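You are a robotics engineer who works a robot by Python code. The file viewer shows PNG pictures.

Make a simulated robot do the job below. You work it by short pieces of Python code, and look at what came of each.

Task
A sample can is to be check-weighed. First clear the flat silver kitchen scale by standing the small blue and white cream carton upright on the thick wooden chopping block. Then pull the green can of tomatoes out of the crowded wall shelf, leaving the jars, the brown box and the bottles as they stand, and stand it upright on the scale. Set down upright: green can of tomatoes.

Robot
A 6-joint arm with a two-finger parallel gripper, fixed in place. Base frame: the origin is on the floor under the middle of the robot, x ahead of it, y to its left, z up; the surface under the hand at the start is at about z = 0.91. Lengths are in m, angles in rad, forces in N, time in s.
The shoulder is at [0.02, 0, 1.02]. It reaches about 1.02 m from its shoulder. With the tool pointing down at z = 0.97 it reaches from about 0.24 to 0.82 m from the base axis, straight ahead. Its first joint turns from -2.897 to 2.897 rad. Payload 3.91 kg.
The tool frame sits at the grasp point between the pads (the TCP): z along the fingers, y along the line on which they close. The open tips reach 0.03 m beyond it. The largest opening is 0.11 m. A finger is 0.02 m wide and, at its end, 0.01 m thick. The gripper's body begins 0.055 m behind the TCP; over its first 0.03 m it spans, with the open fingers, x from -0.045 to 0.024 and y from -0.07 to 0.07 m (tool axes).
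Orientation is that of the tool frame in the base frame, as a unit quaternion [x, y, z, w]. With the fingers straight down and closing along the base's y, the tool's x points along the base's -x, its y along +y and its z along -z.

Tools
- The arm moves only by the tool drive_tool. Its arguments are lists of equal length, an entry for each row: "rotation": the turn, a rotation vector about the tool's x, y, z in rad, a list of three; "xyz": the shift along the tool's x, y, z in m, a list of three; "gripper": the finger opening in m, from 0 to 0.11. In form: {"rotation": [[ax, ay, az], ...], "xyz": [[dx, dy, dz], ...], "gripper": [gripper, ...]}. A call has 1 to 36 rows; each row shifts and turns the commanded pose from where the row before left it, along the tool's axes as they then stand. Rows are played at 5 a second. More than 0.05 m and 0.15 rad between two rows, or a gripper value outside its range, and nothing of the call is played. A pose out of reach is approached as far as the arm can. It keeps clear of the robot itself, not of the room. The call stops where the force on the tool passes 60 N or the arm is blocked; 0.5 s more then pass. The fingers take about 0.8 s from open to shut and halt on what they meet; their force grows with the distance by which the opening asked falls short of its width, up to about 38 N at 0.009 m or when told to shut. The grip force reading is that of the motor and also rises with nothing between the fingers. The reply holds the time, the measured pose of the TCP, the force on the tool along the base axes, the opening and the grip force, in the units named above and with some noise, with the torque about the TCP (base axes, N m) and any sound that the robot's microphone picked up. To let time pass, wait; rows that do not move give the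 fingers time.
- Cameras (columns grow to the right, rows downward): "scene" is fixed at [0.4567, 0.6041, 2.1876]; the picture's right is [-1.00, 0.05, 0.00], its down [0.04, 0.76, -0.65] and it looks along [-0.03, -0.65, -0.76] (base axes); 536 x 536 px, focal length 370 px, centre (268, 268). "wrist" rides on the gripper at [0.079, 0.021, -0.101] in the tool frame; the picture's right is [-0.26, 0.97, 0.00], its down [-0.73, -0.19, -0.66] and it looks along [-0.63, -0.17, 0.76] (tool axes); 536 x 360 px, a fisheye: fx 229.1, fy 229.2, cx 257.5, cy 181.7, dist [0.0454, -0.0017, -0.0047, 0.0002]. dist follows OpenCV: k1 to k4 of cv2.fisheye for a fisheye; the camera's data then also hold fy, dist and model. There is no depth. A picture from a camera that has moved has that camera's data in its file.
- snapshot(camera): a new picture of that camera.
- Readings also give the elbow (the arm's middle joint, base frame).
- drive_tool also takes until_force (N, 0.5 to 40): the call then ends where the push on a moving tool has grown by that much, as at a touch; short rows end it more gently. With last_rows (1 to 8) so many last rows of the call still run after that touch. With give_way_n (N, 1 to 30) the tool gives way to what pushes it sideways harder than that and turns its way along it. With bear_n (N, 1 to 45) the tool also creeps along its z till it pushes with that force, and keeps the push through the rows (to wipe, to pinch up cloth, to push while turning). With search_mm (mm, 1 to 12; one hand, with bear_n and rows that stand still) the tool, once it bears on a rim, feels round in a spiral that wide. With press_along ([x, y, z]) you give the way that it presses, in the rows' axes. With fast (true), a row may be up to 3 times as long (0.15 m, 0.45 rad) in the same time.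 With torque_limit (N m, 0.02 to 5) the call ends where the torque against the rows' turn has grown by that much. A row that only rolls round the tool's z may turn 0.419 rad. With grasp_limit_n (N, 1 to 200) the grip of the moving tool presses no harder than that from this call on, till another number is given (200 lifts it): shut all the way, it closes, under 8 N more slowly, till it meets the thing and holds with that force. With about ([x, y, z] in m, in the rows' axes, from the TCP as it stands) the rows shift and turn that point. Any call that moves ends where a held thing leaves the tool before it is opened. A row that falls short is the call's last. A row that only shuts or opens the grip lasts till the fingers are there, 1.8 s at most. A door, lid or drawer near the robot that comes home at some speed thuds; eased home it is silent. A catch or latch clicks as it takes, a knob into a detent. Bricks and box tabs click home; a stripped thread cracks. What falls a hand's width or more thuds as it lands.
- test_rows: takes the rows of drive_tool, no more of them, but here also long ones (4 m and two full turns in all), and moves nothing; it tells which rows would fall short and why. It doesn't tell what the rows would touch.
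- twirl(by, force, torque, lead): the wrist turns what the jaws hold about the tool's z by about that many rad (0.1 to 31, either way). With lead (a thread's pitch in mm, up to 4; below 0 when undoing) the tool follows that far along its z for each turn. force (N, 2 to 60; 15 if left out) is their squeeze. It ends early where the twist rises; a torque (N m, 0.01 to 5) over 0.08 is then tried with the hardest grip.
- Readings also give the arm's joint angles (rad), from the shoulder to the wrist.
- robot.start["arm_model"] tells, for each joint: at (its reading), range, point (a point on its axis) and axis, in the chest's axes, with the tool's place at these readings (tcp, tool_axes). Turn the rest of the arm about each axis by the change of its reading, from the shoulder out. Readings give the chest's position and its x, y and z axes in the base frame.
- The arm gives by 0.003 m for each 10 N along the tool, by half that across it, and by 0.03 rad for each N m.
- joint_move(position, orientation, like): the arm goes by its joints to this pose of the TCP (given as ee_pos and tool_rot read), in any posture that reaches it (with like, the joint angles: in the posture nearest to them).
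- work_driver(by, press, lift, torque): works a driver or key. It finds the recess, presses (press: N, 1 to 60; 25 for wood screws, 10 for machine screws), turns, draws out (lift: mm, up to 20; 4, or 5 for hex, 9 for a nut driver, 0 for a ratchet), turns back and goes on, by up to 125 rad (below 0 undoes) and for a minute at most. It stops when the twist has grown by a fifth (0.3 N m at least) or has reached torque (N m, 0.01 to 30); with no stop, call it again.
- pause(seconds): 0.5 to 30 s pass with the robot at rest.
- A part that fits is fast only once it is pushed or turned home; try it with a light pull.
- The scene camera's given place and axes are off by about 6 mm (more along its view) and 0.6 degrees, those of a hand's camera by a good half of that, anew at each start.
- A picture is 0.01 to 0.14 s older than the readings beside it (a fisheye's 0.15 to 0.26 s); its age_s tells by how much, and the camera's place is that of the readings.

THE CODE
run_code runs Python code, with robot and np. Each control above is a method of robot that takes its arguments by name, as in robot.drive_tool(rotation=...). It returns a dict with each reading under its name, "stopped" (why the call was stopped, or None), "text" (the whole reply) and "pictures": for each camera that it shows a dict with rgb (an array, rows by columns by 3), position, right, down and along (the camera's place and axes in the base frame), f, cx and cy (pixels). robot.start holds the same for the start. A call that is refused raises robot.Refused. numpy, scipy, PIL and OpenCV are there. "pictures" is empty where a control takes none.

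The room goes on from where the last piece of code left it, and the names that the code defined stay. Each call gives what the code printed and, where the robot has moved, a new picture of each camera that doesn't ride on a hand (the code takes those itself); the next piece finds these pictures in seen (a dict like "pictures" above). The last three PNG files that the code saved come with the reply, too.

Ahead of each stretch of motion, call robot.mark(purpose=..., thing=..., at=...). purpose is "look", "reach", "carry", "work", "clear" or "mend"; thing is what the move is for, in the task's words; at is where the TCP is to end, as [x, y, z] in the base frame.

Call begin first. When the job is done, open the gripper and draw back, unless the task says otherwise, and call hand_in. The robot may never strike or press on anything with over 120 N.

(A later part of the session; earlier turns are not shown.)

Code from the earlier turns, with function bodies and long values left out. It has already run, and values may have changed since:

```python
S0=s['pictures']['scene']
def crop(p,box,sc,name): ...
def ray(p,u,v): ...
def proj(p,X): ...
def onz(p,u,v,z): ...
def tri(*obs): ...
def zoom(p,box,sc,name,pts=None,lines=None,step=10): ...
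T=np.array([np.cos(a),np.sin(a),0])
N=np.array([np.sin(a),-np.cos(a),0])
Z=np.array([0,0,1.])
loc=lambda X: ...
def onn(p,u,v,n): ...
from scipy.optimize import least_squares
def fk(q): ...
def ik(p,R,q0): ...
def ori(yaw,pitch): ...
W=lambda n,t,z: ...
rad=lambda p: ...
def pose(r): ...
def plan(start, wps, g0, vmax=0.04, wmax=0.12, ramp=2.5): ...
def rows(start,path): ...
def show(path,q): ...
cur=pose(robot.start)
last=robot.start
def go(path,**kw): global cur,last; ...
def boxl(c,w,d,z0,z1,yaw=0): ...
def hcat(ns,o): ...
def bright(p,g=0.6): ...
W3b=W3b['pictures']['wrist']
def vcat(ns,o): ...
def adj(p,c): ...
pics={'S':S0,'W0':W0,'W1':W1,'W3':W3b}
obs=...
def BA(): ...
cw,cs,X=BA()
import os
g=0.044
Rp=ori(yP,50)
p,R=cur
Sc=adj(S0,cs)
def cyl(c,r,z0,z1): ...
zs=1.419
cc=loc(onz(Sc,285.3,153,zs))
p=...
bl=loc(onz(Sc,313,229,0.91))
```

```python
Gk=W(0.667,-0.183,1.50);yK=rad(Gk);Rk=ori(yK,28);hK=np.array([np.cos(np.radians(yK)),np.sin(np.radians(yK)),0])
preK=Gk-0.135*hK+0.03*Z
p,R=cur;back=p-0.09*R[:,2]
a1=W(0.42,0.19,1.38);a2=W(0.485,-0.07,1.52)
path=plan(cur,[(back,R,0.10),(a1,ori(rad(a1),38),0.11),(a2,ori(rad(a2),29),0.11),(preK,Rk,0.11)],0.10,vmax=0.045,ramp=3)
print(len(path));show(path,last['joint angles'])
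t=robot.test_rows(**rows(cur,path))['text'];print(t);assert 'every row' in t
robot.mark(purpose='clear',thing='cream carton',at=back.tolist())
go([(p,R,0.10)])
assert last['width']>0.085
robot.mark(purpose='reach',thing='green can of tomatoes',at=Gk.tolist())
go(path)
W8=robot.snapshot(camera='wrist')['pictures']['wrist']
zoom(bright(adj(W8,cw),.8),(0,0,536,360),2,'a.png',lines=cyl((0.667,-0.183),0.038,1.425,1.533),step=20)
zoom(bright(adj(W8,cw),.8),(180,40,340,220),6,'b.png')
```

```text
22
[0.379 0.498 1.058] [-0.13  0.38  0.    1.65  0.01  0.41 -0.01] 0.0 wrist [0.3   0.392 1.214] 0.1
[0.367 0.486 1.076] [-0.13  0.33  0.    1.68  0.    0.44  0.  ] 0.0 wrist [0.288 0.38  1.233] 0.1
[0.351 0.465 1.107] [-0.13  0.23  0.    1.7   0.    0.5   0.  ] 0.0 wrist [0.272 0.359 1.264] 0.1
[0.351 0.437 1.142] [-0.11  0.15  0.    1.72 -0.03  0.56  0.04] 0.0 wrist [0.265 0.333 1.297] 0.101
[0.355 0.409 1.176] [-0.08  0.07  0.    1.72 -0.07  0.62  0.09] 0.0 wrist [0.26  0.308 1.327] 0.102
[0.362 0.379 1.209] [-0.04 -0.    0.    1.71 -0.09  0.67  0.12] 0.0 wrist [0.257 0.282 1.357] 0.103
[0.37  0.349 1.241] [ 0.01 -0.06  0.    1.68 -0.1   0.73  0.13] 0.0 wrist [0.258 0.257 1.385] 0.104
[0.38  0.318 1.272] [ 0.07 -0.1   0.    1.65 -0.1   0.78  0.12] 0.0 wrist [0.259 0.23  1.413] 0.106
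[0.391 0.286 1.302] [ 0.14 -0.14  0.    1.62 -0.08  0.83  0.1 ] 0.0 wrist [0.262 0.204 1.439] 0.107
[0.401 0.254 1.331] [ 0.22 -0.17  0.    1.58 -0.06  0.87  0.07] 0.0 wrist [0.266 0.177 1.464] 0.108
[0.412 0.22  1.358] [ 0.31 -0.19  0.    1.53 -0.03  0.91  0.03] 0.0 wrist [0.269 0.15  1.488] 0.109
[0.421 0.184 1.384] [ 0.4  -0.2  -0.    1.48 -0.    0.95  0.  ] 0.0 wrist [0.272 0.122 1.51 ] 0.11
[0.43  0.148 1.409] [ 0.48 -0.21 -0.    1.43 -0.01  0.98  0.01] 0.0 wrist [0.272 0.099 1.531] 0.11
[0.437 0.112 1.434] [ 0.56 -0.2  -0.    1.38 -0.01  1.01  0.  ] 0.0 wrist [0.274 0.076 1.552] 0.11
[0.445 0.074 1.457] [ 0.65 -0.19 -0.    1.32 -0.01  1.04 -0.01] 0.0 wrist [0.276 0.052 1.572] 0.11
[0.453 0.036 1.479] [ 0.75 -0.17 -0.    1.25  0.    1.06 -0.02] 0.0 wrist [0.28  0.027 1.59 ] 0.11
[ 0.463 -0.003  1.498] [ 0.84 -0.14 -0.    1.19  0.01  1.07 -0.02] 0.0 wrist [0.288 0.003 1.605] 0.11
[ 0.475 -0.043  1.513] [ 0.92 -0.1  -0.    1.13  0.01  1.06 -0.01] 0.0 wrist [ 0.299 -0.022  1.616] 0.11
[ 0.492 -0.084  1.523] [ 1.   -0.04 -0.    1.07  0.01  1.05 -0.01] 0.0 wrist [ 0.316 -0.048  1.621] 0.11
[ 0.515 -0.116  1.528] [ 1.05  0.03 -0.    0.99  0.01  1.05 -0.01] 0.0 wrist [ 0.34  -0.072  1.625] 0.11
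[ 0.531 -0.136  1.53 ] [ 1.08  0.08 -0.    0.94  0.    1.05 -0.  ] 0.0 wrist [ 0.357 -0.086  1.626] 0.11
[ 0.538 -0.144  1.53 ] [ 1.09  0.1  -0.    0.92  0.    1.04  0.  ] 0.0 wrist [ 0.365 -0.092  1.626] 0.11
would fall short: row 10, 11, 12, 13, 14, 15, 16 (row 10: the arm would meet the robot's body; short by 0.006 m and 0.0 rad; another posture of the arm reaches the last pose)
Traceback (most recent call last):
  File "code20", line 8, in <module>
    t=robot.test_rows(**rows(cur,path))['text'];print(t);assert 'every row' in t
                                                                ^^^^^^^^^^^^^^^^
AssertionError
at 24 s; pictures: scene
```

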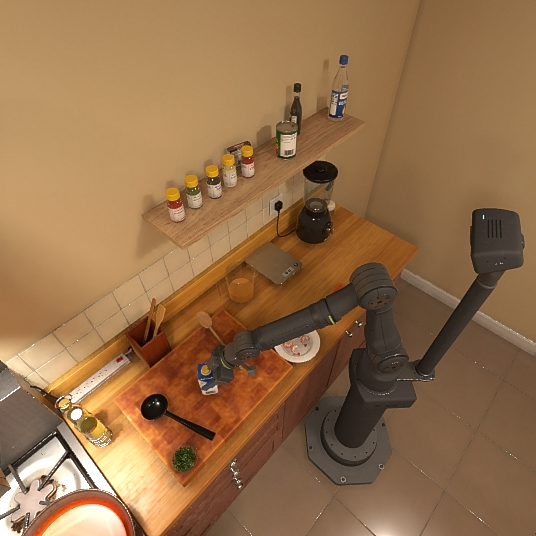

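```python
a1=W(0.44,0.29,1.39);a2=W(0.515,0.0,1.52)
path=plan(cur,[(back,R,0.10),(a1,ori(rad(a1),38),0.11),(a2,ori(rad(a2),30),0.11),(preK,Rk,0.11)],0.10,vmax=0.045,ramp=3)
print(len(path))
t=robot.test_rows(**rows(cur,path))['text'];print(t);assert 'every row' in t
robot.mark(purpose='clear',thing='cream carton',at=back.tolist())
go([(p,R,0.10)])
assert last['width']>0.085
robot.mark(purpose='reach',thing='green can of tomatoes',at=Gk.tolist())
go(path)
W8=robot.snapshot(camera='wrist')['pictures']['wrist']
zoom(bright(adj(W8,cw),.8),(0,0,536,360),2,'a.png',lines=cyl((0.667,-0.183),0.038,1.425,1.533),step=20)
zoom(bright(adj(W8,cw),.8),(180,0,340,180),6,'b.png')
```

```text
23
every row is in reach
time_s: 24.9
ee_pos: [0.6296, 0.0778, 1.0519]
tool_rot: [-0.061, 0.938, 0.023, 0.34]
contact_force: [-0.6, -0.5, 0.3]
mean force: [-0.04, 0.1, -0.66]
moment: [0.01, -0.01, -0.01]
width: 0.1005
grip_force: 0.1
joint angles: [-0.127, 0.41, 0.0, 1.632, 0.007, 0.405, -0.005]
elbow: [0.1578, 0.0189, 1.42]
joints allow a turn about the tool's z of: [2.967, -2.967]
chest position: [-0.0, -0.0006, 1.0204]
chest axes: [[1.0, 0.0, 0.0], [0.0, 1.0, 0.0], [0.0, 0.0, 1.0]]
local [0.3855 0.5039 1.0519] err [0.0017 0.0002 0.0021] [-0.0022  0.0043 -0.0007]
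time_s: 30.0
ee_pos: [0.2752, -0.4831, 1.5321]
tool_rot: [0.442, 0.734, -0.269, 0.439]
contact_force: [-0.2, 0.6, 0.3]
moment: [0.01, -0.01, -0.02]
width: 0.1073
grip_force: 0.0
joint angles: [1.08, 0.098, 0.0, 0.913, -0.012, 1.049, 0.005]
elbow: [0.0242, -0.0081, 1.4409]
joints allow a turn about the tool's z of: [2.967, -2.967]
chest position: [-0.0, -0.0006, 1.0204]
chest axes: [[1.0, 0.0, 0.0], [0.0, 1.0, 0.0], [0.0, 0.0, 1.0]]
local [ 0.5376 -0.142   1.5321] err [0.0013 0.0015 0.0021] [-0.0032  0.006   0.    ]
at 30 s; pictures: scene, a.png, b.png
```

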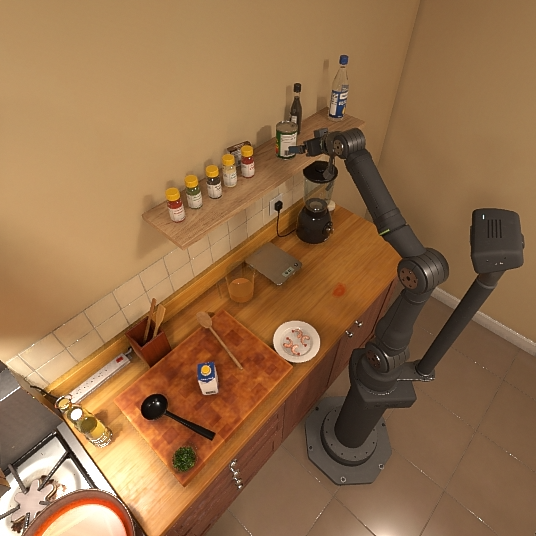

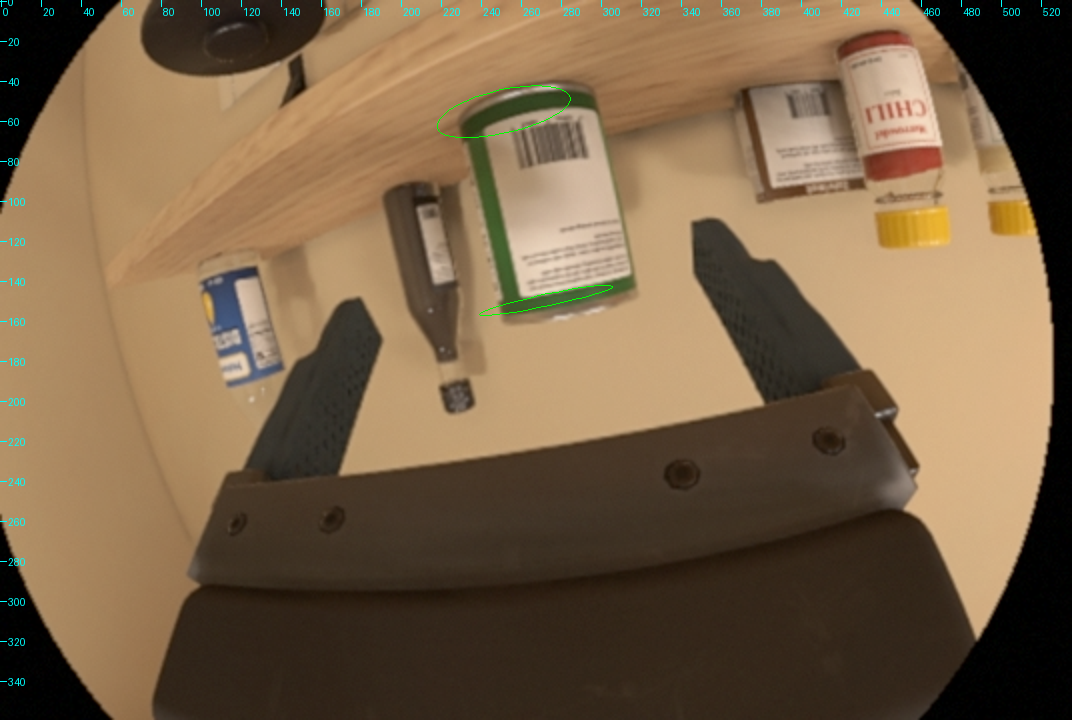

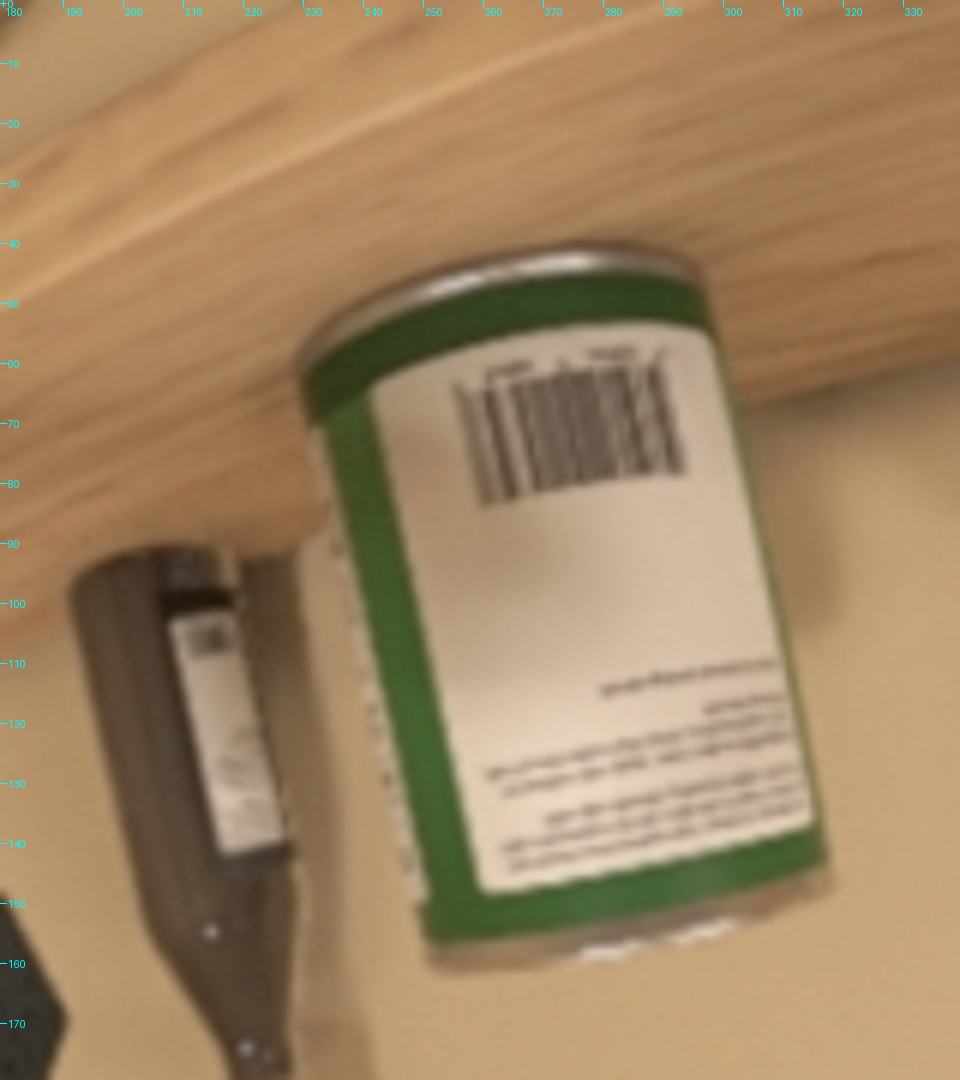

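```python
W8=robot.snapshot(camera='wrist')['pictures']['wrist']
pics['W8']=W8
obs['barcode']={'S':(288.5,152),'W8':(275,71.5)}
obs['botcap']={'S':(297,87),'W8':(227.5,197)}
obs['jarcap']={'S':(246.7,150.5),'W8':(455.5,112.5)}
obs['shelfcorner']={'S':(364.5,121.5),'W8':(53,142.5)}
cw2,cs2,X2=BA()
def fitcan(cw,cs):
    Wc=adj(W8,cw);Sc=adj(S0,cs)
    side=[(Wc,231,70),(Wc,239.5,110),(Wc,249.5,152),(Wc,299.5,55),(Wc,309,100),(Wc,317.5,141),(Sc,275.5,133),(Sc,297,133),(Sc,275.2,150),(Sc,295.7,150)]
    bot=[(Wc,236,52.5),(Wc,255,43.7),(Wc,275,40.3),(Wc,291,42),(Sc,285,159.6)]
    top=[(Wc,255,162),(Wc,283,159.8),(Wc,312,151.5),(Sc,286,120.7),(Sc,286,131.3)]
    a=np.linspace(0,2*np.pi,1500)
    def f(x):
        n,t,r,z0,z1=x;c=W(n,t,0);res=[]
        for p,u,v in side:
            o,d=ray(p,u,v);m=np.cross(d,Z);m/=np.linalg.norm(m);res.append((abs((c-o)@m)-r)/(0.0007 if p is Wc else 0.002))
        for L,z in((bot,z0),(top,z1)):
            C=c+z*Z+r*(np.outer(np.cos(a),N)+np.outer(np.sin(a),T))
            for p,u,v in L:
                o,d=ray(p,u,v);res.append(np.linalg.norm(np.cross(C-o,d),axis=1).min()/(0.0007 if p is Wc else 0.002))
        return res
    r=least_squares(f,[0.66,-0.17,0.038,1.427,1.537],x_scale=.01,diff_step=1e-4);print(r.x,r.fun.round(1));return r.x
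k1=fitcan(cw,cs);k2=fitcan(cw2,cs2)
Wc=adj(W8,cw2)
print('edge',[loc(onz(Wc,*uv,k2[3])) for uv in[(180,47),(230,22),(285,3)]],'back',loc(onz(Wc,320,63,k2[3])))
zoom(bright(Wc,.8),(180,0,340,180),5,'a.png',lines=cyl(k2[:2],*k2[2:]))
```

```text
rms 0.45942968733319955 2.4161912463936224 [-0.0025  0.0017  0.006  -0.001  -0.0003 -0.0052 -0.0018 -0.0007  0.0037
  0.0031 -0.0021  0.0017  0.0094  0.0298  0.0013]
button [ 0.5469 -0.1353  0.9331]
disp [ 0.5491 -0.0824  0.9286]
tA [ 0.7686 -0.159   1.1118]
tB [ 0.7678 -0.054   1.1127]
tC [0.7711 0.0449 1.1105]
blockFR [0.2305 0.2606 0.9615]
blockBR [0.5869 0.263  0.9676]
spoon [0.3518 0.3911 0.9775]
sh1 [0.3397 0.1281 0.9198]
sh2 [0.3344 0.1668 0.9171]
sh3 [0.264  0.1428 0.9212]
sh4 [0.2598 0.1888 0.9194]
cap [ 0.6522 -0.0815  1.0625]
c_bot_FL [ 0.6248 -0.0572  0.9319]
c_bot_FR [ 0.6255 -0.1089  0.9307]
c_top_FL [ 0.6271 -0.0551  1.0485]
c_top_FR [ 0.6265 -0.1083  1.0491]
c_top_BL [ 0.6776 -0.0548  1.0497]
barcode [ 0.6273 -0.1491  1.4607]
botcap [ 0.7313 -0.3045  1.604 ]
jarcap [0.6675 0.0152 1.5237]
shelfcorner [ 0.5805 -0.573   1.4243]
[ 0.6548 -0.1656  0.036   1.4317  1.5395] [-0.6  0.2 -0.4  1.1 -0.4 -0.  -0.6  1.9 -0.4  1.3  0.3  0.4  0.3  0.1
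  1.4  1.   0.6  0.7  1.7  1.9]
[ 0.6565 -0.1662  0.0361  1.4315  1.5394] [-0.4  0.4 -0.3  0.8 -0.6 -0.2  0.1  1.   0.2  0.5  0.3  0.4  0.2  0.3
  0.2  0.7  0.9  0.4  0.3  0.5]
edge [array([ 0.5657, -0.1986,  1.4315]), array([ 0.5663, -0.1532,  1.4315]), array([ 0.5699, -0.1143,  1.4315])] back [ 0.7616 -0.1209  1.4315]
at 30 s; pictures: a.png
```

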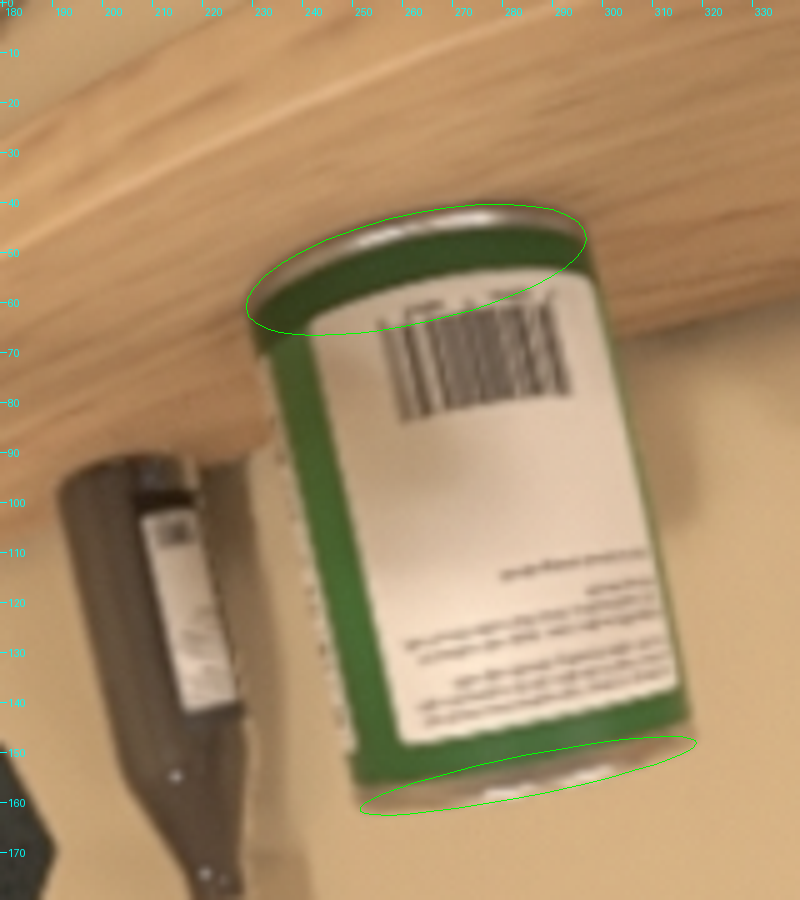

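```python
cw,cs=cw2,cs2
ax=W(0.657,-0.1665,1.503);yK=rad(ax);Rk=ori(yK,28);hK=np.array([np.cos(np.radians(yK)),np.sin(np.radians(yK)),0])
Gk=ax-0.003*hK-0.001*T
path=plan(cur,[(Gk-0.065*hK+0.012*Z,Rk,0.11),(Gk,Rk,0.105)],0.11,vmax=0.025)
t=robot.test_rows(**rows(cur,path))['text'];print(t);assert 'every row' in t
robot.mark(purpose='reach',thing='green can of tomatoes',at=Gk.tolist())
g=0.055
go(path+[(Gk,Rk,g)]*3)
W9=robot.snapshot(camera='wrist')['pictures']['wrist']
zoom(bright(adj(W9,cw),.8),(0,0,536,360),2,'a.png',lines=cyl(k2[:2],*k2[2:]),step=20)
S9=robot.snapshot(camera='scene')['pictures']['scene'];zoom(bright(S9,.8),(255,100,345,190),10,'b.png')
```

```text
every row is in reach
time_s: 33.1
ee_pos: [0.341, -0.5822, 1.5046]
tool_rot: [0.436, 0.738, -0.264, 0.442]
contact_force: [-0.3, -0.3, -1.0]
mean force: [0.03, -0.02, 0.03]
moment: [0.06, 0.01, -0.06]
width: 0.0742
grip_force: 37.5
joint angles: [1.065, 0.374, 0.0, 0.66, -0.007, 1.026, 0.002]
elbow: [0.0799, -0.1085, 1.4192]
joints allow a turn about the tool's z of: [2.967, -2.967]
chest position: [-0.0, -0.0006, 1.0204]
chest axes: [[1.0, 0.0, 0.0], [0.0, 1.0, 0.0], [0.0, 0.0, 1.0]]
local [ 0.6544 -0.1644  1.5046] err [0.0018 0.0014 0.0016] [-0.0017  0.0039 -0.0009]
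at 33 s; pictures: scene, a.png, b.png
```

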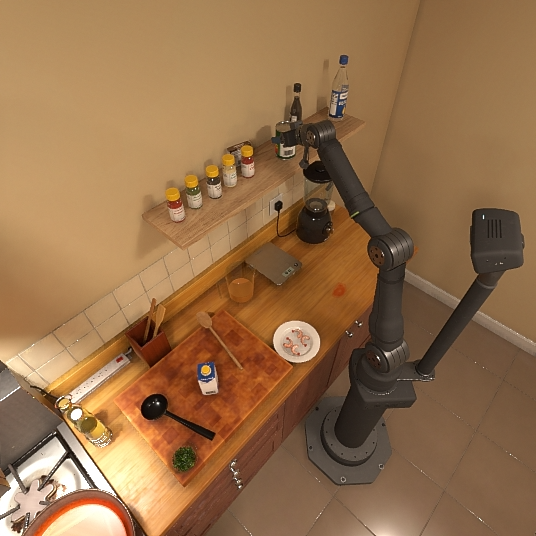

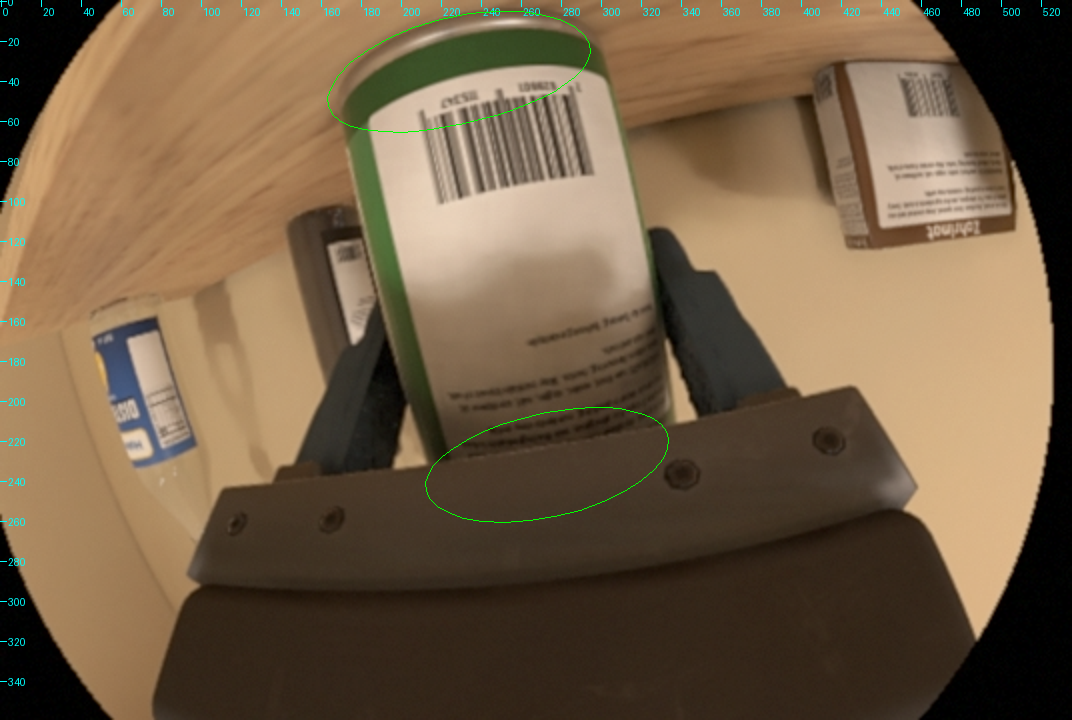

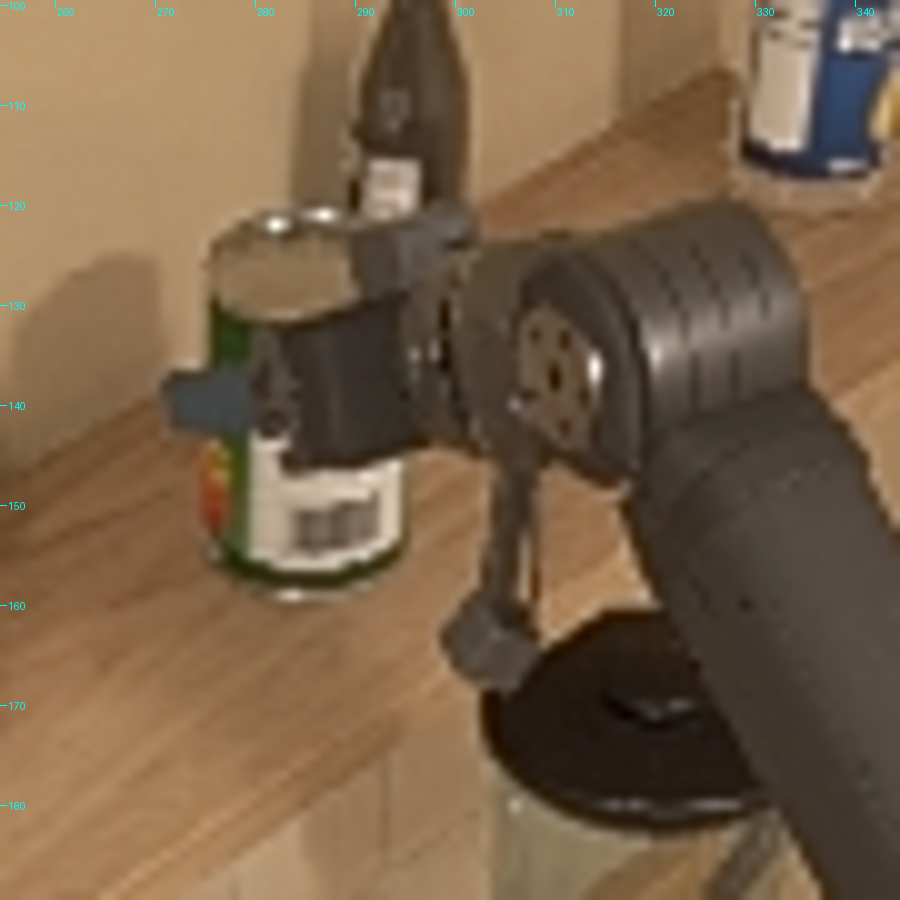

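```python
Pk=W(0.640,-0.078,0.930+0.074)
robot.mark(purpose='carry',thing='green can of tomatoes',at=Pk.tolist())
go([(Gk+dz*Z,Rk,g) for dz in (0.003,0.009,0.015,0.015,0.015)])
W10=robot.snapshot(camera='wrist')['pictures']['wrist']
zoom(bright(W9,.8),(150,0,380,250),3,'t0.png');zoom(bright(W10,.8),(150,0,380,250),3,'t1.png');hcat(['t0.png','t1.png'],'a.png');os.remove('t0.png');os.remove('t1.png')
Wc=adj(W3b,cw);print('scale',[loc(onz(Wc,*uv,0.93)) for uv in [(258,65),(140,87),(245,114.5),(175,12.5)]])
wp=[W(0.56,-0.138,1.522),W(0.485,-0.118,1.48),W(0.48,-0.112,1.32),W(0.55,-0.095,1.16),W(0.632,-0.08,1.06),Pk+0.015*Z]
path=plan(cur,[(x,ori(rad(x),28),g) for x in wp],g,vmax=0.034,ramp=4)
path=[(a,ori(rad(a),28),g) for a,b,c in path]
print(len(path));show(path,last['joint angles']);print(robot.test_rows(**rows(cur,path))['text'])
zoom(adj(S9,cs),(235,215,315,295),10,'b.png',lines=cyl((0.643,-0.079),0.037,0.93,0.93))
```

```text
time_s: 34.3
ee_pos: [0.3405, -0.5838, 1.5191]
tool_rot: [0.436, 0.738, -0.265, 0.441]
contact_force: [-0.3, -0.8, -4.4]
mean force: [-0.19, 0.15, -4.29]
moment: [0.05, 0.02, -0.02]
width: 0.0742
grip_force: 37.6
joint angles: [1.066, 0.398, 0.0, 0.585, -0.007, 1.079, 0.0]
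elbow: [0.0854, -0.1199, 1.42]
joints allow a turn about the tool's z of: [2.967, -2.967]
chest position: [-0.0, -0.0007, 1.0204]
chest axes: [[1.0, 0.0, 0.0], [0.0, 1.0, 0.0001], [0.0, -0.0001, 1.0]]
local [ 0.6552 -0.1659  1.5191] err [ 0.0013 -0.0002  0.0011] [-0.0023  0.0062 -0.0023]
scale [array([0.6276, 0.0018, 0.93  ]), array([ 0.6193, -0.1661,  0.93  ]), array([ 0.7409, -0.0306,  0.93  ]), array([ 0.5249, -0.0765,  0.93  ])]
25
[ 0.649 -0.165  1.519] [ 1.07  0.38 -0.    0.61  0.    1.07  0.  ] 0.0 wrist [ 0.475 -0.116  1.615] 0.055
[ 0.635 -0.161  1.52 ] [ 1.07  0.34 -0.    0.66  0.    1.06  0.  ] 0.0 wrist [ 0.461 -0.112  1.616] 0.055
[ 0.614 -0.154  1.521] [ 1.07  0.28 -0.    0.74  0.    1.04  0.  ] 0.0 wrist [ 0.44  -0.105  1.617] 0.055
[ 0.585 -0.145  1.522] [1.07 0.2  0.   0.83 0.   1.03 0.  ] 0.0 wrist [ 0.411 -0.097  1.618] 0.055
[ 0.554 -0.136  1.522] [1.07 0.12 0.   0.92 0.   1.02 0.  ] 0.0 wrist [ 0.38  -0.088  1.618] 0.055
[ 0.523 -0.128  1.513] [1.07 0.03 0.   1.03 0.   1.   0.  ] 0.0 wrist [ 0.349 -0.08   1.609] 0.055
[ 0.496 -0.122  1.496] [ 1.07 -0.05  0.    1.15  0.    0.96  0.  ] 0.0 wrist [ 0.322 -0.072  1.593] 0.055
[ 0.484 -0.117  1.468] [ 1.07 -0.1   0.    1.27  0.    0.89  0.  ] 0.0 wrist [ 0.31  -0.068  1.564] 0.055
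[ 0.482 -0.115  1.435] [ 1.07 -0.13  0.    1.38  0.    0.81  0.  ] 0.0 wrist [ 0.308 -0.067  1.531] 0.055
[ 0.481 -0.115  1.402] [ 1.06 -0.15  0.    1.48  0.    0.73  0.  ] 0.0 wrist [ 0.307 -0.066  1.498] 0.055
[ 0.48  -0.114  1.369] [ 1.06 -0.16  0.    1.57  0.    0.65  0.  ] 0.0 wrist [ 0.306 -0.066  1.466] 0.055
[ 0.48  -0.113  1.337] [ 1.06 -0.17  0.    1.65  0.    0.57  0.  ] 0.0 wrist [ 0.305 -0.065  1.433] 0.055
[ 0.481 -0.111  1.304] [ 1.06 -0.16  0.    1.73 -0.    0.49  0.  ] 0.0 wrist [ 0.306 -0.064  1.4  ] 0.055
[ 0.489 -0.108  1.272] [ 1.05 -0.14  0.    1.79 -0.    0.4   0.  ] 0.0 wrist [ 0.314 -0.063  1.368] 0.055
[ 0.502 -0.105  1.242] [ 1.04 -0.09  0.    1.83 -0.    0.32  0.  ] 0.0 wrist [ 0.326 -0.062  1.338] 0.055
[ 0.517 -0.102  1.213] [ 1.02 -0.03  0.    1.86 -0.    0.24  0.  ] 0.0 wrist [ 0.341 -0.061  1.31 ] 0.055
[ 0.534 -0.098  1.186] [ 1.01  0.03  0.    1.87 -0.    0.16  0.  ] 0.0 wrist [ 0.357 -0.06   1.282] 0.055
[ 0.551 -0.095  1.158] [ 0.99  0.1   0.    1.88 -0.    0.08  0.  ] 0.0 wrist [ 0.374 -0.059  1.254] 0.055
[ 0.572 -0.091  1.133] [ 0.98  0.18 -0.    1.87 -0.    0.01  0.  ] 0.0 wrist [ 0.394 -0.057  1.229] 0.055
[ 0.595 -0.087  1.11 ] [ 0.97  0.26 -0.    1.84  0.   -0.04 -0.  ] 0.0 wrist [ 0.417 -0.056  1.206] 0.055
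[ 0.618 -0.083  1.086] [ 0.95  0.34 -0.    1.81  0.   -0.09 -0.  ] 0.0 wrist [ 0.439 -0.054  1.183] 0.055
[ 0.632 -0.08   1.06 ] [ 0.95  0.41 -0.    1.8   0.   -0.14 -0.  ] 0.0 wrist [ 0.453 -0.053  1.156] 0.055
[ 0.637 -0.079  1.038] [ 0.94  0.46 -0.    1.8   0.   -0.19 -0.  ] 0.0 wrist [ 0.458 -0.052  1.135] 0.055
[ 0.639 -0.078  1.025] [ 0.94  0.48 -0.    1.8   0.   -0.23 -0.  ] 0.0 wrist [ 0.46  -0.052  1.121] 0.055
[ 0.64  -0.078  1.019] [ 0.94  0.5  -0.    1.8   0.   -0.24 -0.  ] 0.0 wrist [ 0.461 -0.052  1.115] 0.055
every row is in reach
at 34 s; pictures: scene, a.png, b.png
```

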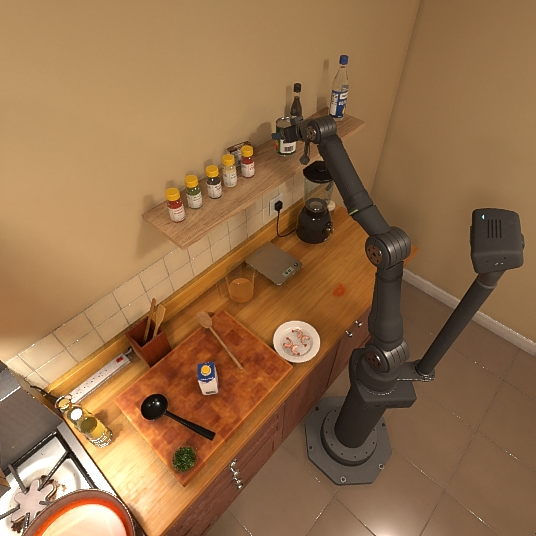

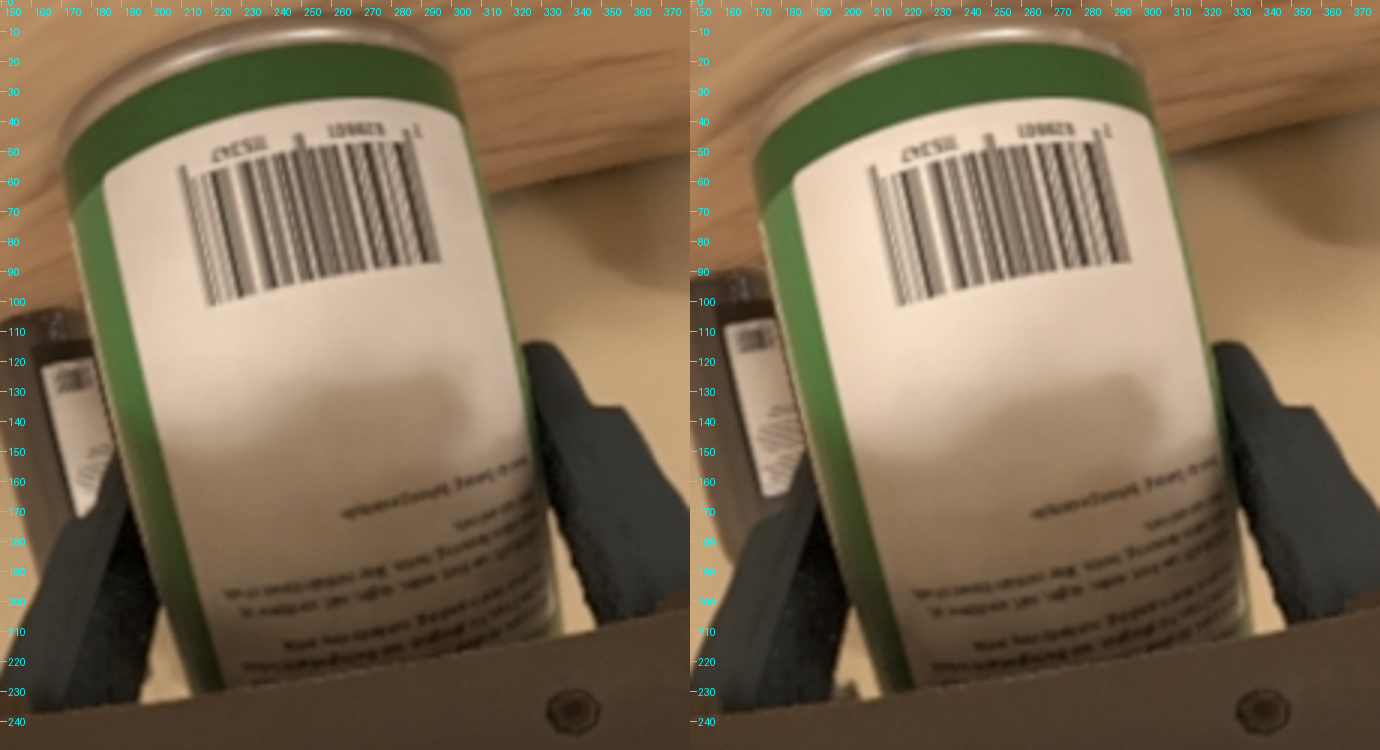

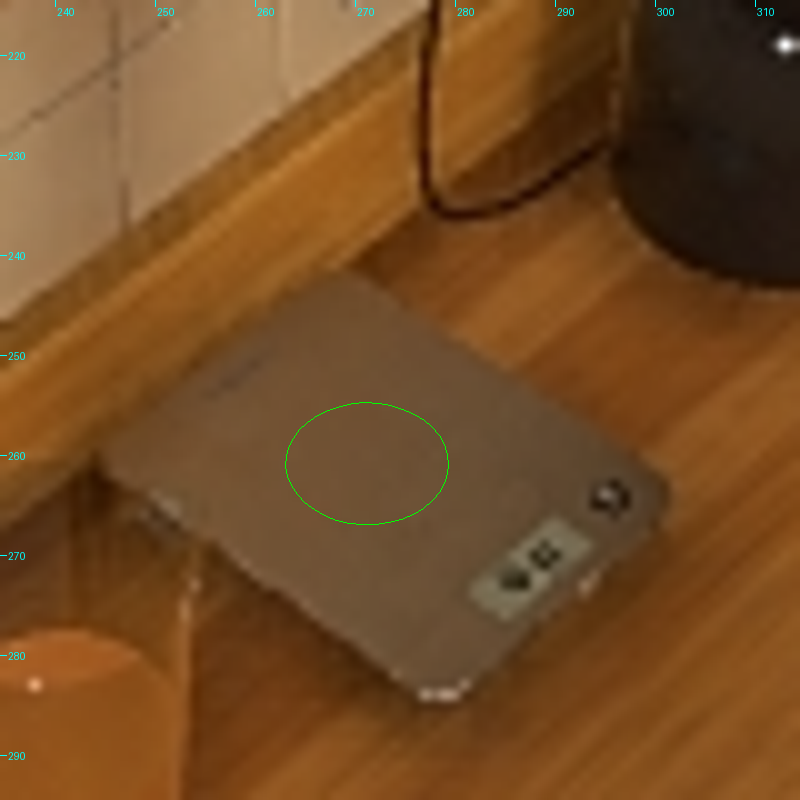

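```python
Pk=W(0.641,-0.080,0.930+0.074)
wp=[W(0.545,-0.135,1.526),W(0.485,-0.118,1.485),W(0.482,-0.112,1.32),W(0.55,-0.096,1.16),W(0.632,-0.082,1.06),Pk+0.014*Z]
path=plan(cur,[(x,ori(rad(x),28),g) for x in wp],g,vmax=0.033,ramp=4)
path=[(a,ori(rad(a),28),g) for a,b,c in path]
t=robot.test_rows(**rows(cur,path))['text'];print(len(path),t);assert 'every row' in t
robot.mark(purpose='carry',thing='green can of tomatoes',at=Pk.tolist())
go(path)
W11=robot.snapshot(camera='wrist')['pictures']['wrist']
zoom(bright(adj(W11,cw),.8),(0,0,536,360),2,'a.png',step=20)
S11=robot.snapshot(camera='scene')['pictures']['scene'];zoom(bright(S11,.8),(225,205,345,305),8,'b.png')
```

```text
26 every row is in reach
time_s: 39.9
ee_pos: [0.3925, -0.5136, 1.0199]
tool_rot: [0.391, 0.764, -0.234, 0.457]
contact_force: [0.0, -0.4, -4.4]
moment: [-0.01, 0.04, 0.03]
width: 0.0742
grip_force: 37.5
joint angles: [0.939, 0.496, 0.0, 1.798, 0.038, -0.232, -0.033]
elbow: [0.1212, -0.1405, 1.4024]
joints allow a turn about the tool's z of: [2.967, -2.967]
chest position: [0.0001, -0.0007, 1.0204]
chest axes: [[1.0, 0.0, -0.0001], [0.0, 1.0, 0.0001], [0.0001, -0.0001, 1.0]]
local [ 0.6415 -0.0796  1.0199] err [ 0.0006 -0.0001  0.0019] [ 0.003   0.0024 -0.0021]
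at 40 s; pictures: scene, a.png, b.png
```

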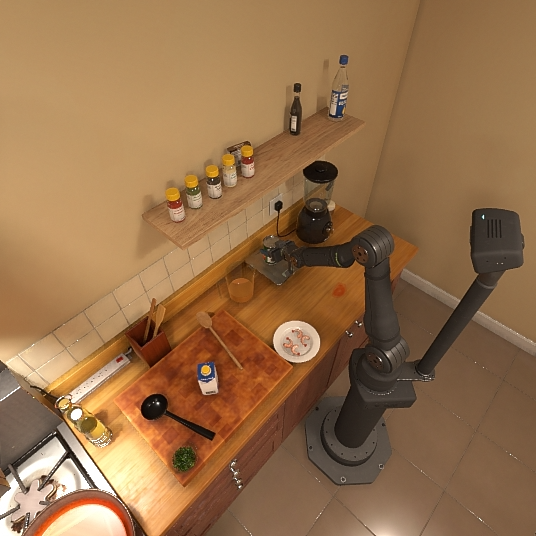

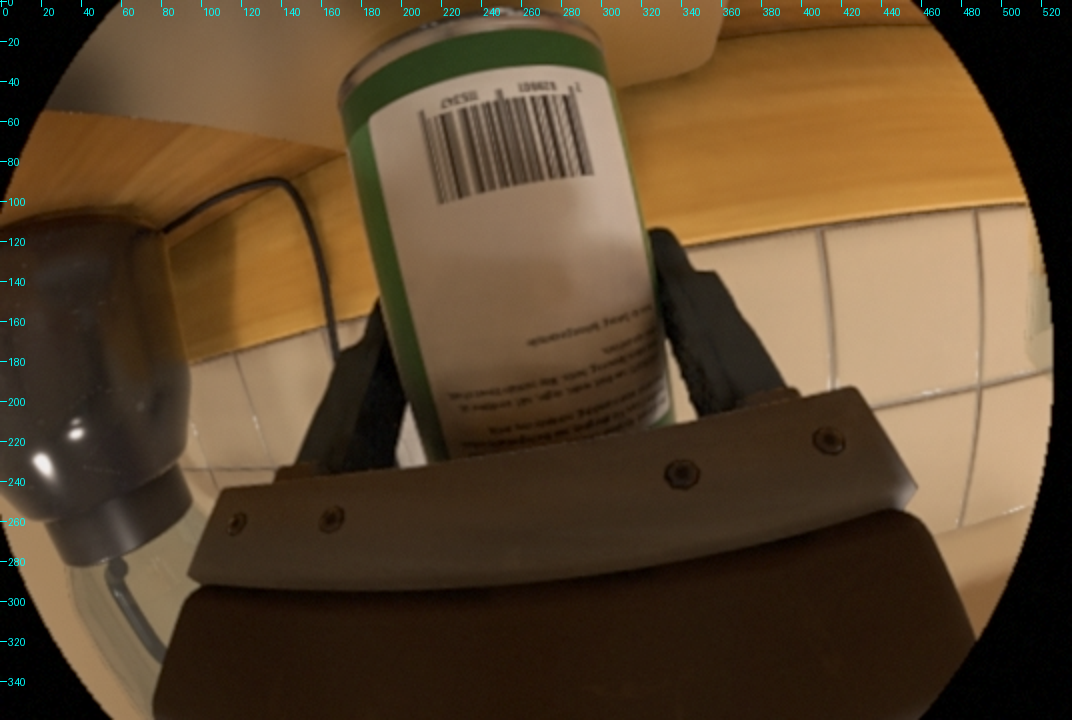

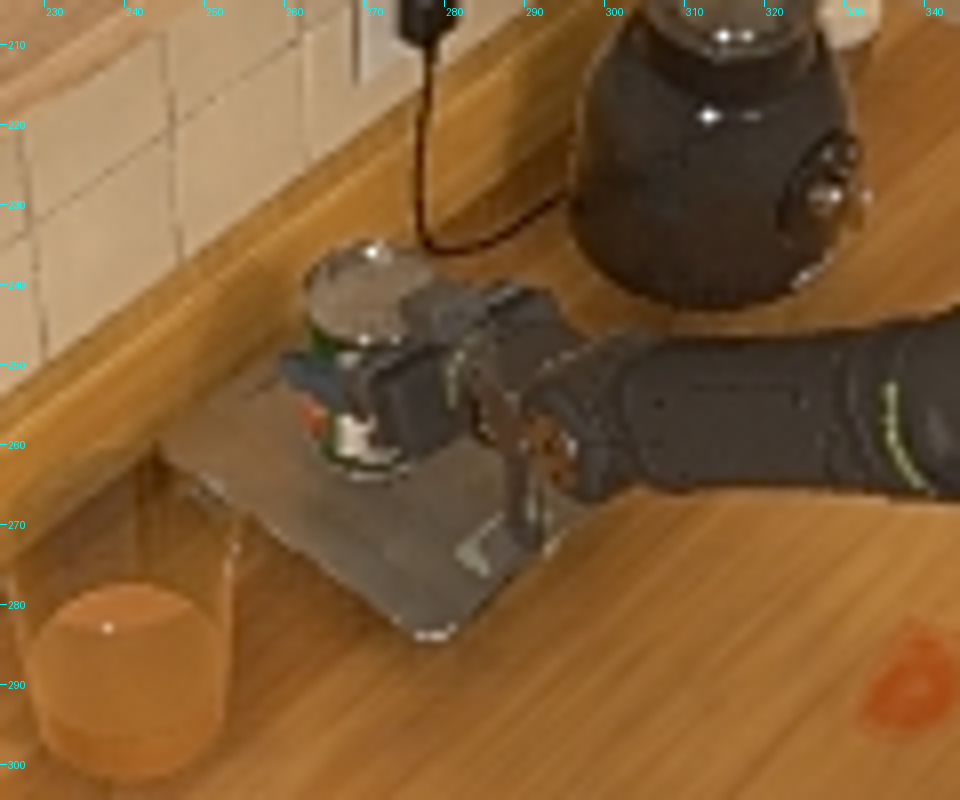

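```python
p,R=cur
go([(p-0.003*(i+1)*Z,R,g) for i in range(9)]+[(p-0.028*Z,R,g)]*3,until_force=4.5,last_rows=3)
```

```text
time_s: 42.6
ee_pos: [0.3923, -0.5134, 1.0017]
tool_rot: [0.39, 0.764, -0.236, 0.458]
contact_force: [0.4, -1.3, -0.8]
mean force: [0.61, -0.05, -0.81]
moment: [-0.01, 0.09, 0.02]
width: 0.0742
grip_force: 37.9
joint angles: [0.941, 0.529, 0.0, 1.808, 0.03, -0.278, -0.03]
elbow: [0.1294, -0.1498, 1.398]
joints allow a turn about the tool's z of: [2.967, -2.967]
a touch in row 8; it went on from row 10
chest position: [-0.0, -0.0007, 1.0204]
chest axes: [[1.0, 0.0, 0.0], [0.0, 1.0, 0.0001], [0.0, -0.0001, 1.0]]
local [ 0.6412 -0.0796  1.0017] err [0.0004 0.0001 0.0117] [-0.0017  0.0029 -0.002 ]
at 43 s; pictures: scene
```

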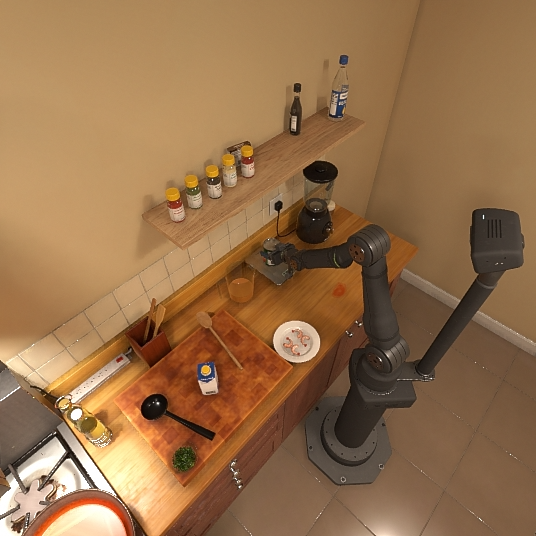

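```python
cur=pose(last);p,R=cur;back=p-0.16*R[:,2]+0.02*Z
path=plan(cur,[(back,R,0.11)],0.11,vmax=0.035)
t=robot.test_rows(**rows(cur,path))['text'];print(t);assert 'every row' in t
robot.mark(purpose='clear',thing='green can of tomatoes',at=back.tolist())
go([(p,R,0.11)]);assert last['width']>0.1
go(path)
W12=robot.snapshot(camera='wrist')['pictures']['wrist'];S12=robot.snapshot(camera='scene')['pictures']['scene']
zoom(bright(W12,.8),(0,0,536,360),2,'a.png',step=20)
zoom(bright(S12,.8),(235,215,315,295),10,'b.png')
zoom(S0,(90,40,380,500),2,'t0.png',step=50);zoom(S12,(90,40,380,500),2,'t1.png',step=50);hcat(['t0.png','t1.png'],'c.png');os.remove('t0.png');os.remove('t1.png')
```

```text
every row is in reach
time_s: 43.6
ee_pos: [0.3913, -0.5127, 1.0011]
tool_rot: [0.39, 0.764, -0.236, 0.458]
contact_force: [0.1, -0.1, 0.2]
mean force: [-0.14, 0.12, 0.19]
moment: [-0.01, -0.01, 0.0]
width: 0.1101
grip_force: 0.1
joint angles: [0.941, 0.531, 0.0, 1.81, 0.031, -0.279, -0.031]
elbow: [0.1298, -0.1507, 1.3951]
joints allow a turn about the tool's z of: [2.967, -2.967]
chest position: [-0.0, -0.0006, 1.0204]
chest axes: [[1.0, 0.0, 0.0], [0.0, 1.0, 0.0], [0.0, 0.0, 1.0]]
local [ 0.64   -0.0798  1.0011] err [-0.001   0.0007 -0.0006] [0. 0. 0.]
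time_s: 45.4
ee_pos: [0.313, -0.3989, 1.0965]
tool_rot: [0.39, 0.764, -0.236, 0.458]
contact_force: [0.4, -0.4, -0.4]
moment: [0.0, -0.01, 0.02]
width: 0.1101
grip_force: 0.1
joint angles: [0.935, 0.063, 0.0, 2.096, 0.124, -0.101, -0.12]
elbow: [0.0195, 0.0017, 1.4437]
joints allow a turn about the tool's z of: [3.142, -2.967]
chest position: [-0.0, -0.0006, 1.0204]
chest axes: [[1.0, 0.0, 0.0], [0.0, 1.0, 0.0], [0.0, 0.0, 1.0]]
local [ 0.5039 -0.056   1.0965] err [ 0.0031 -0.0002 -0.0004] [0. 0. 0.]
at 45 s; pictures: scene, a.png, b.png, c.png
```

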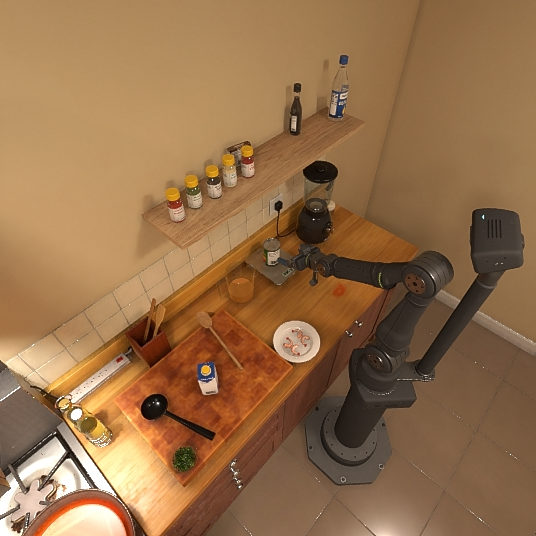

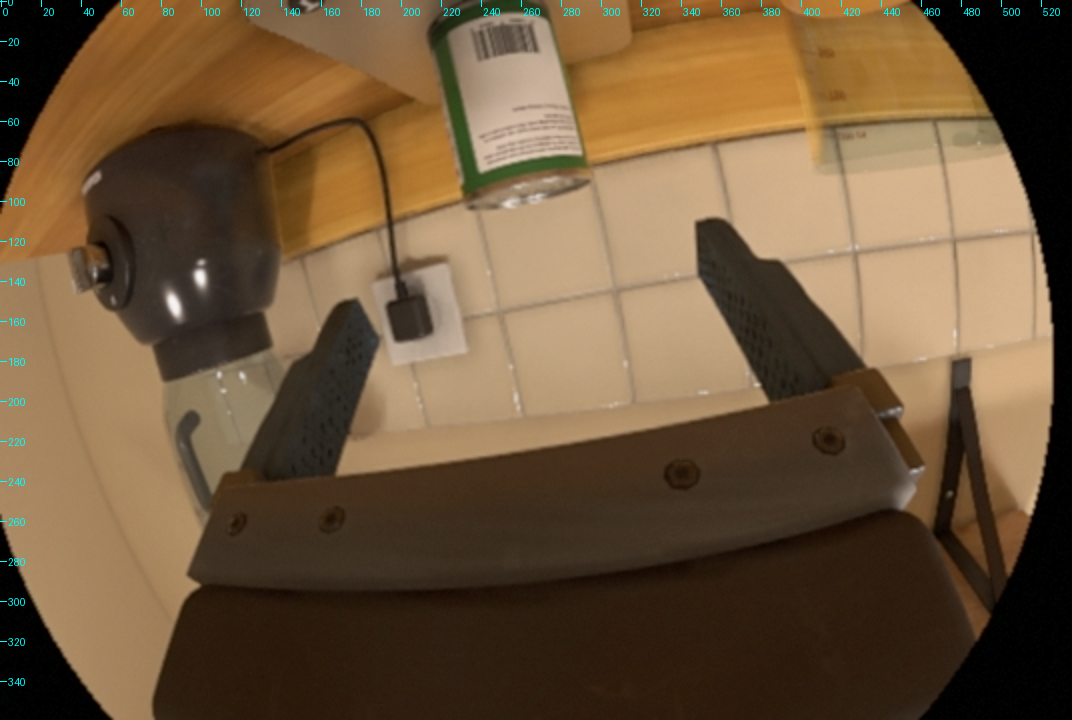

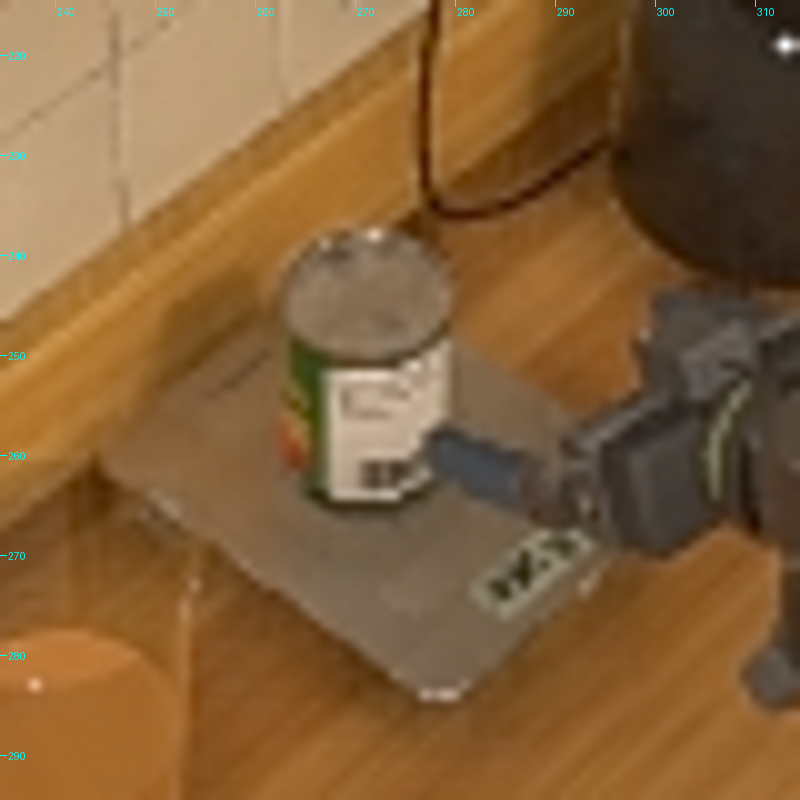

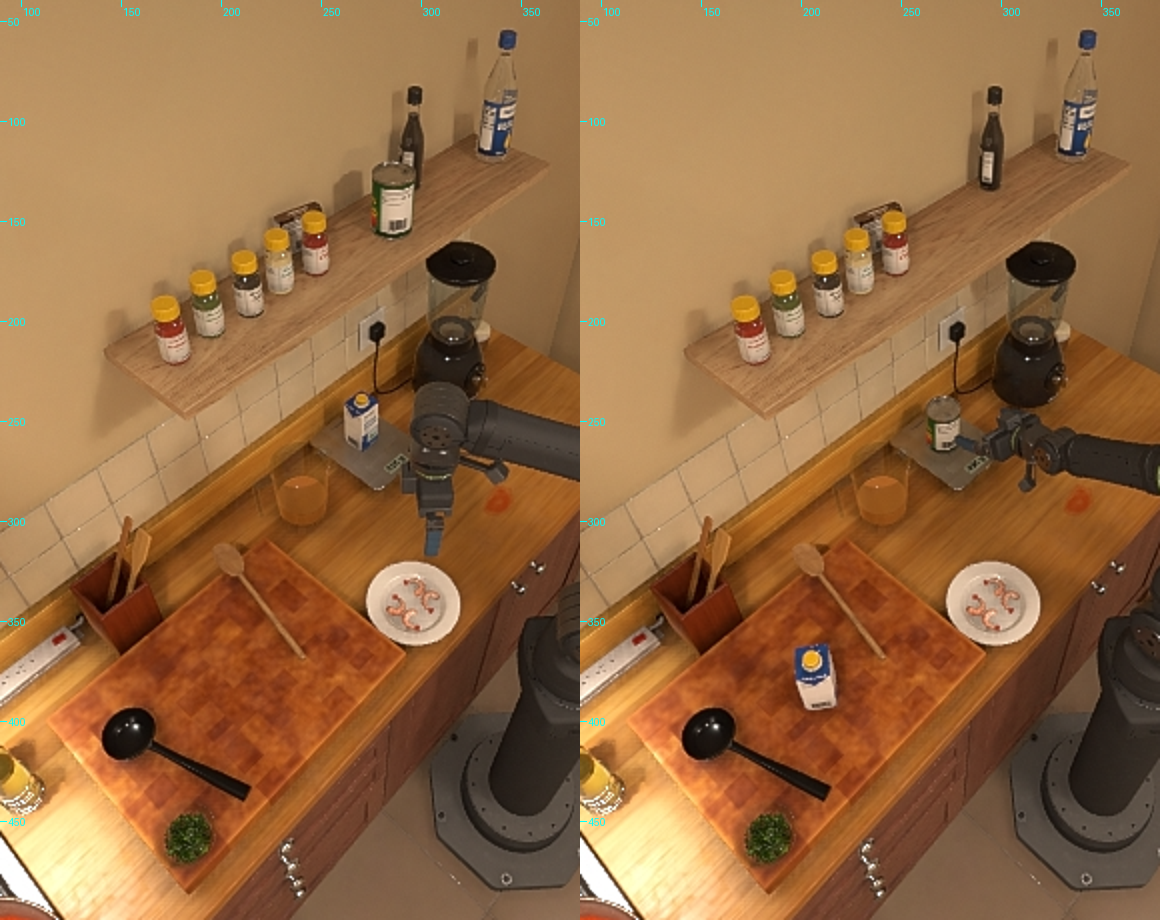

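Request:
hand_in()

```text
Handed in.
```

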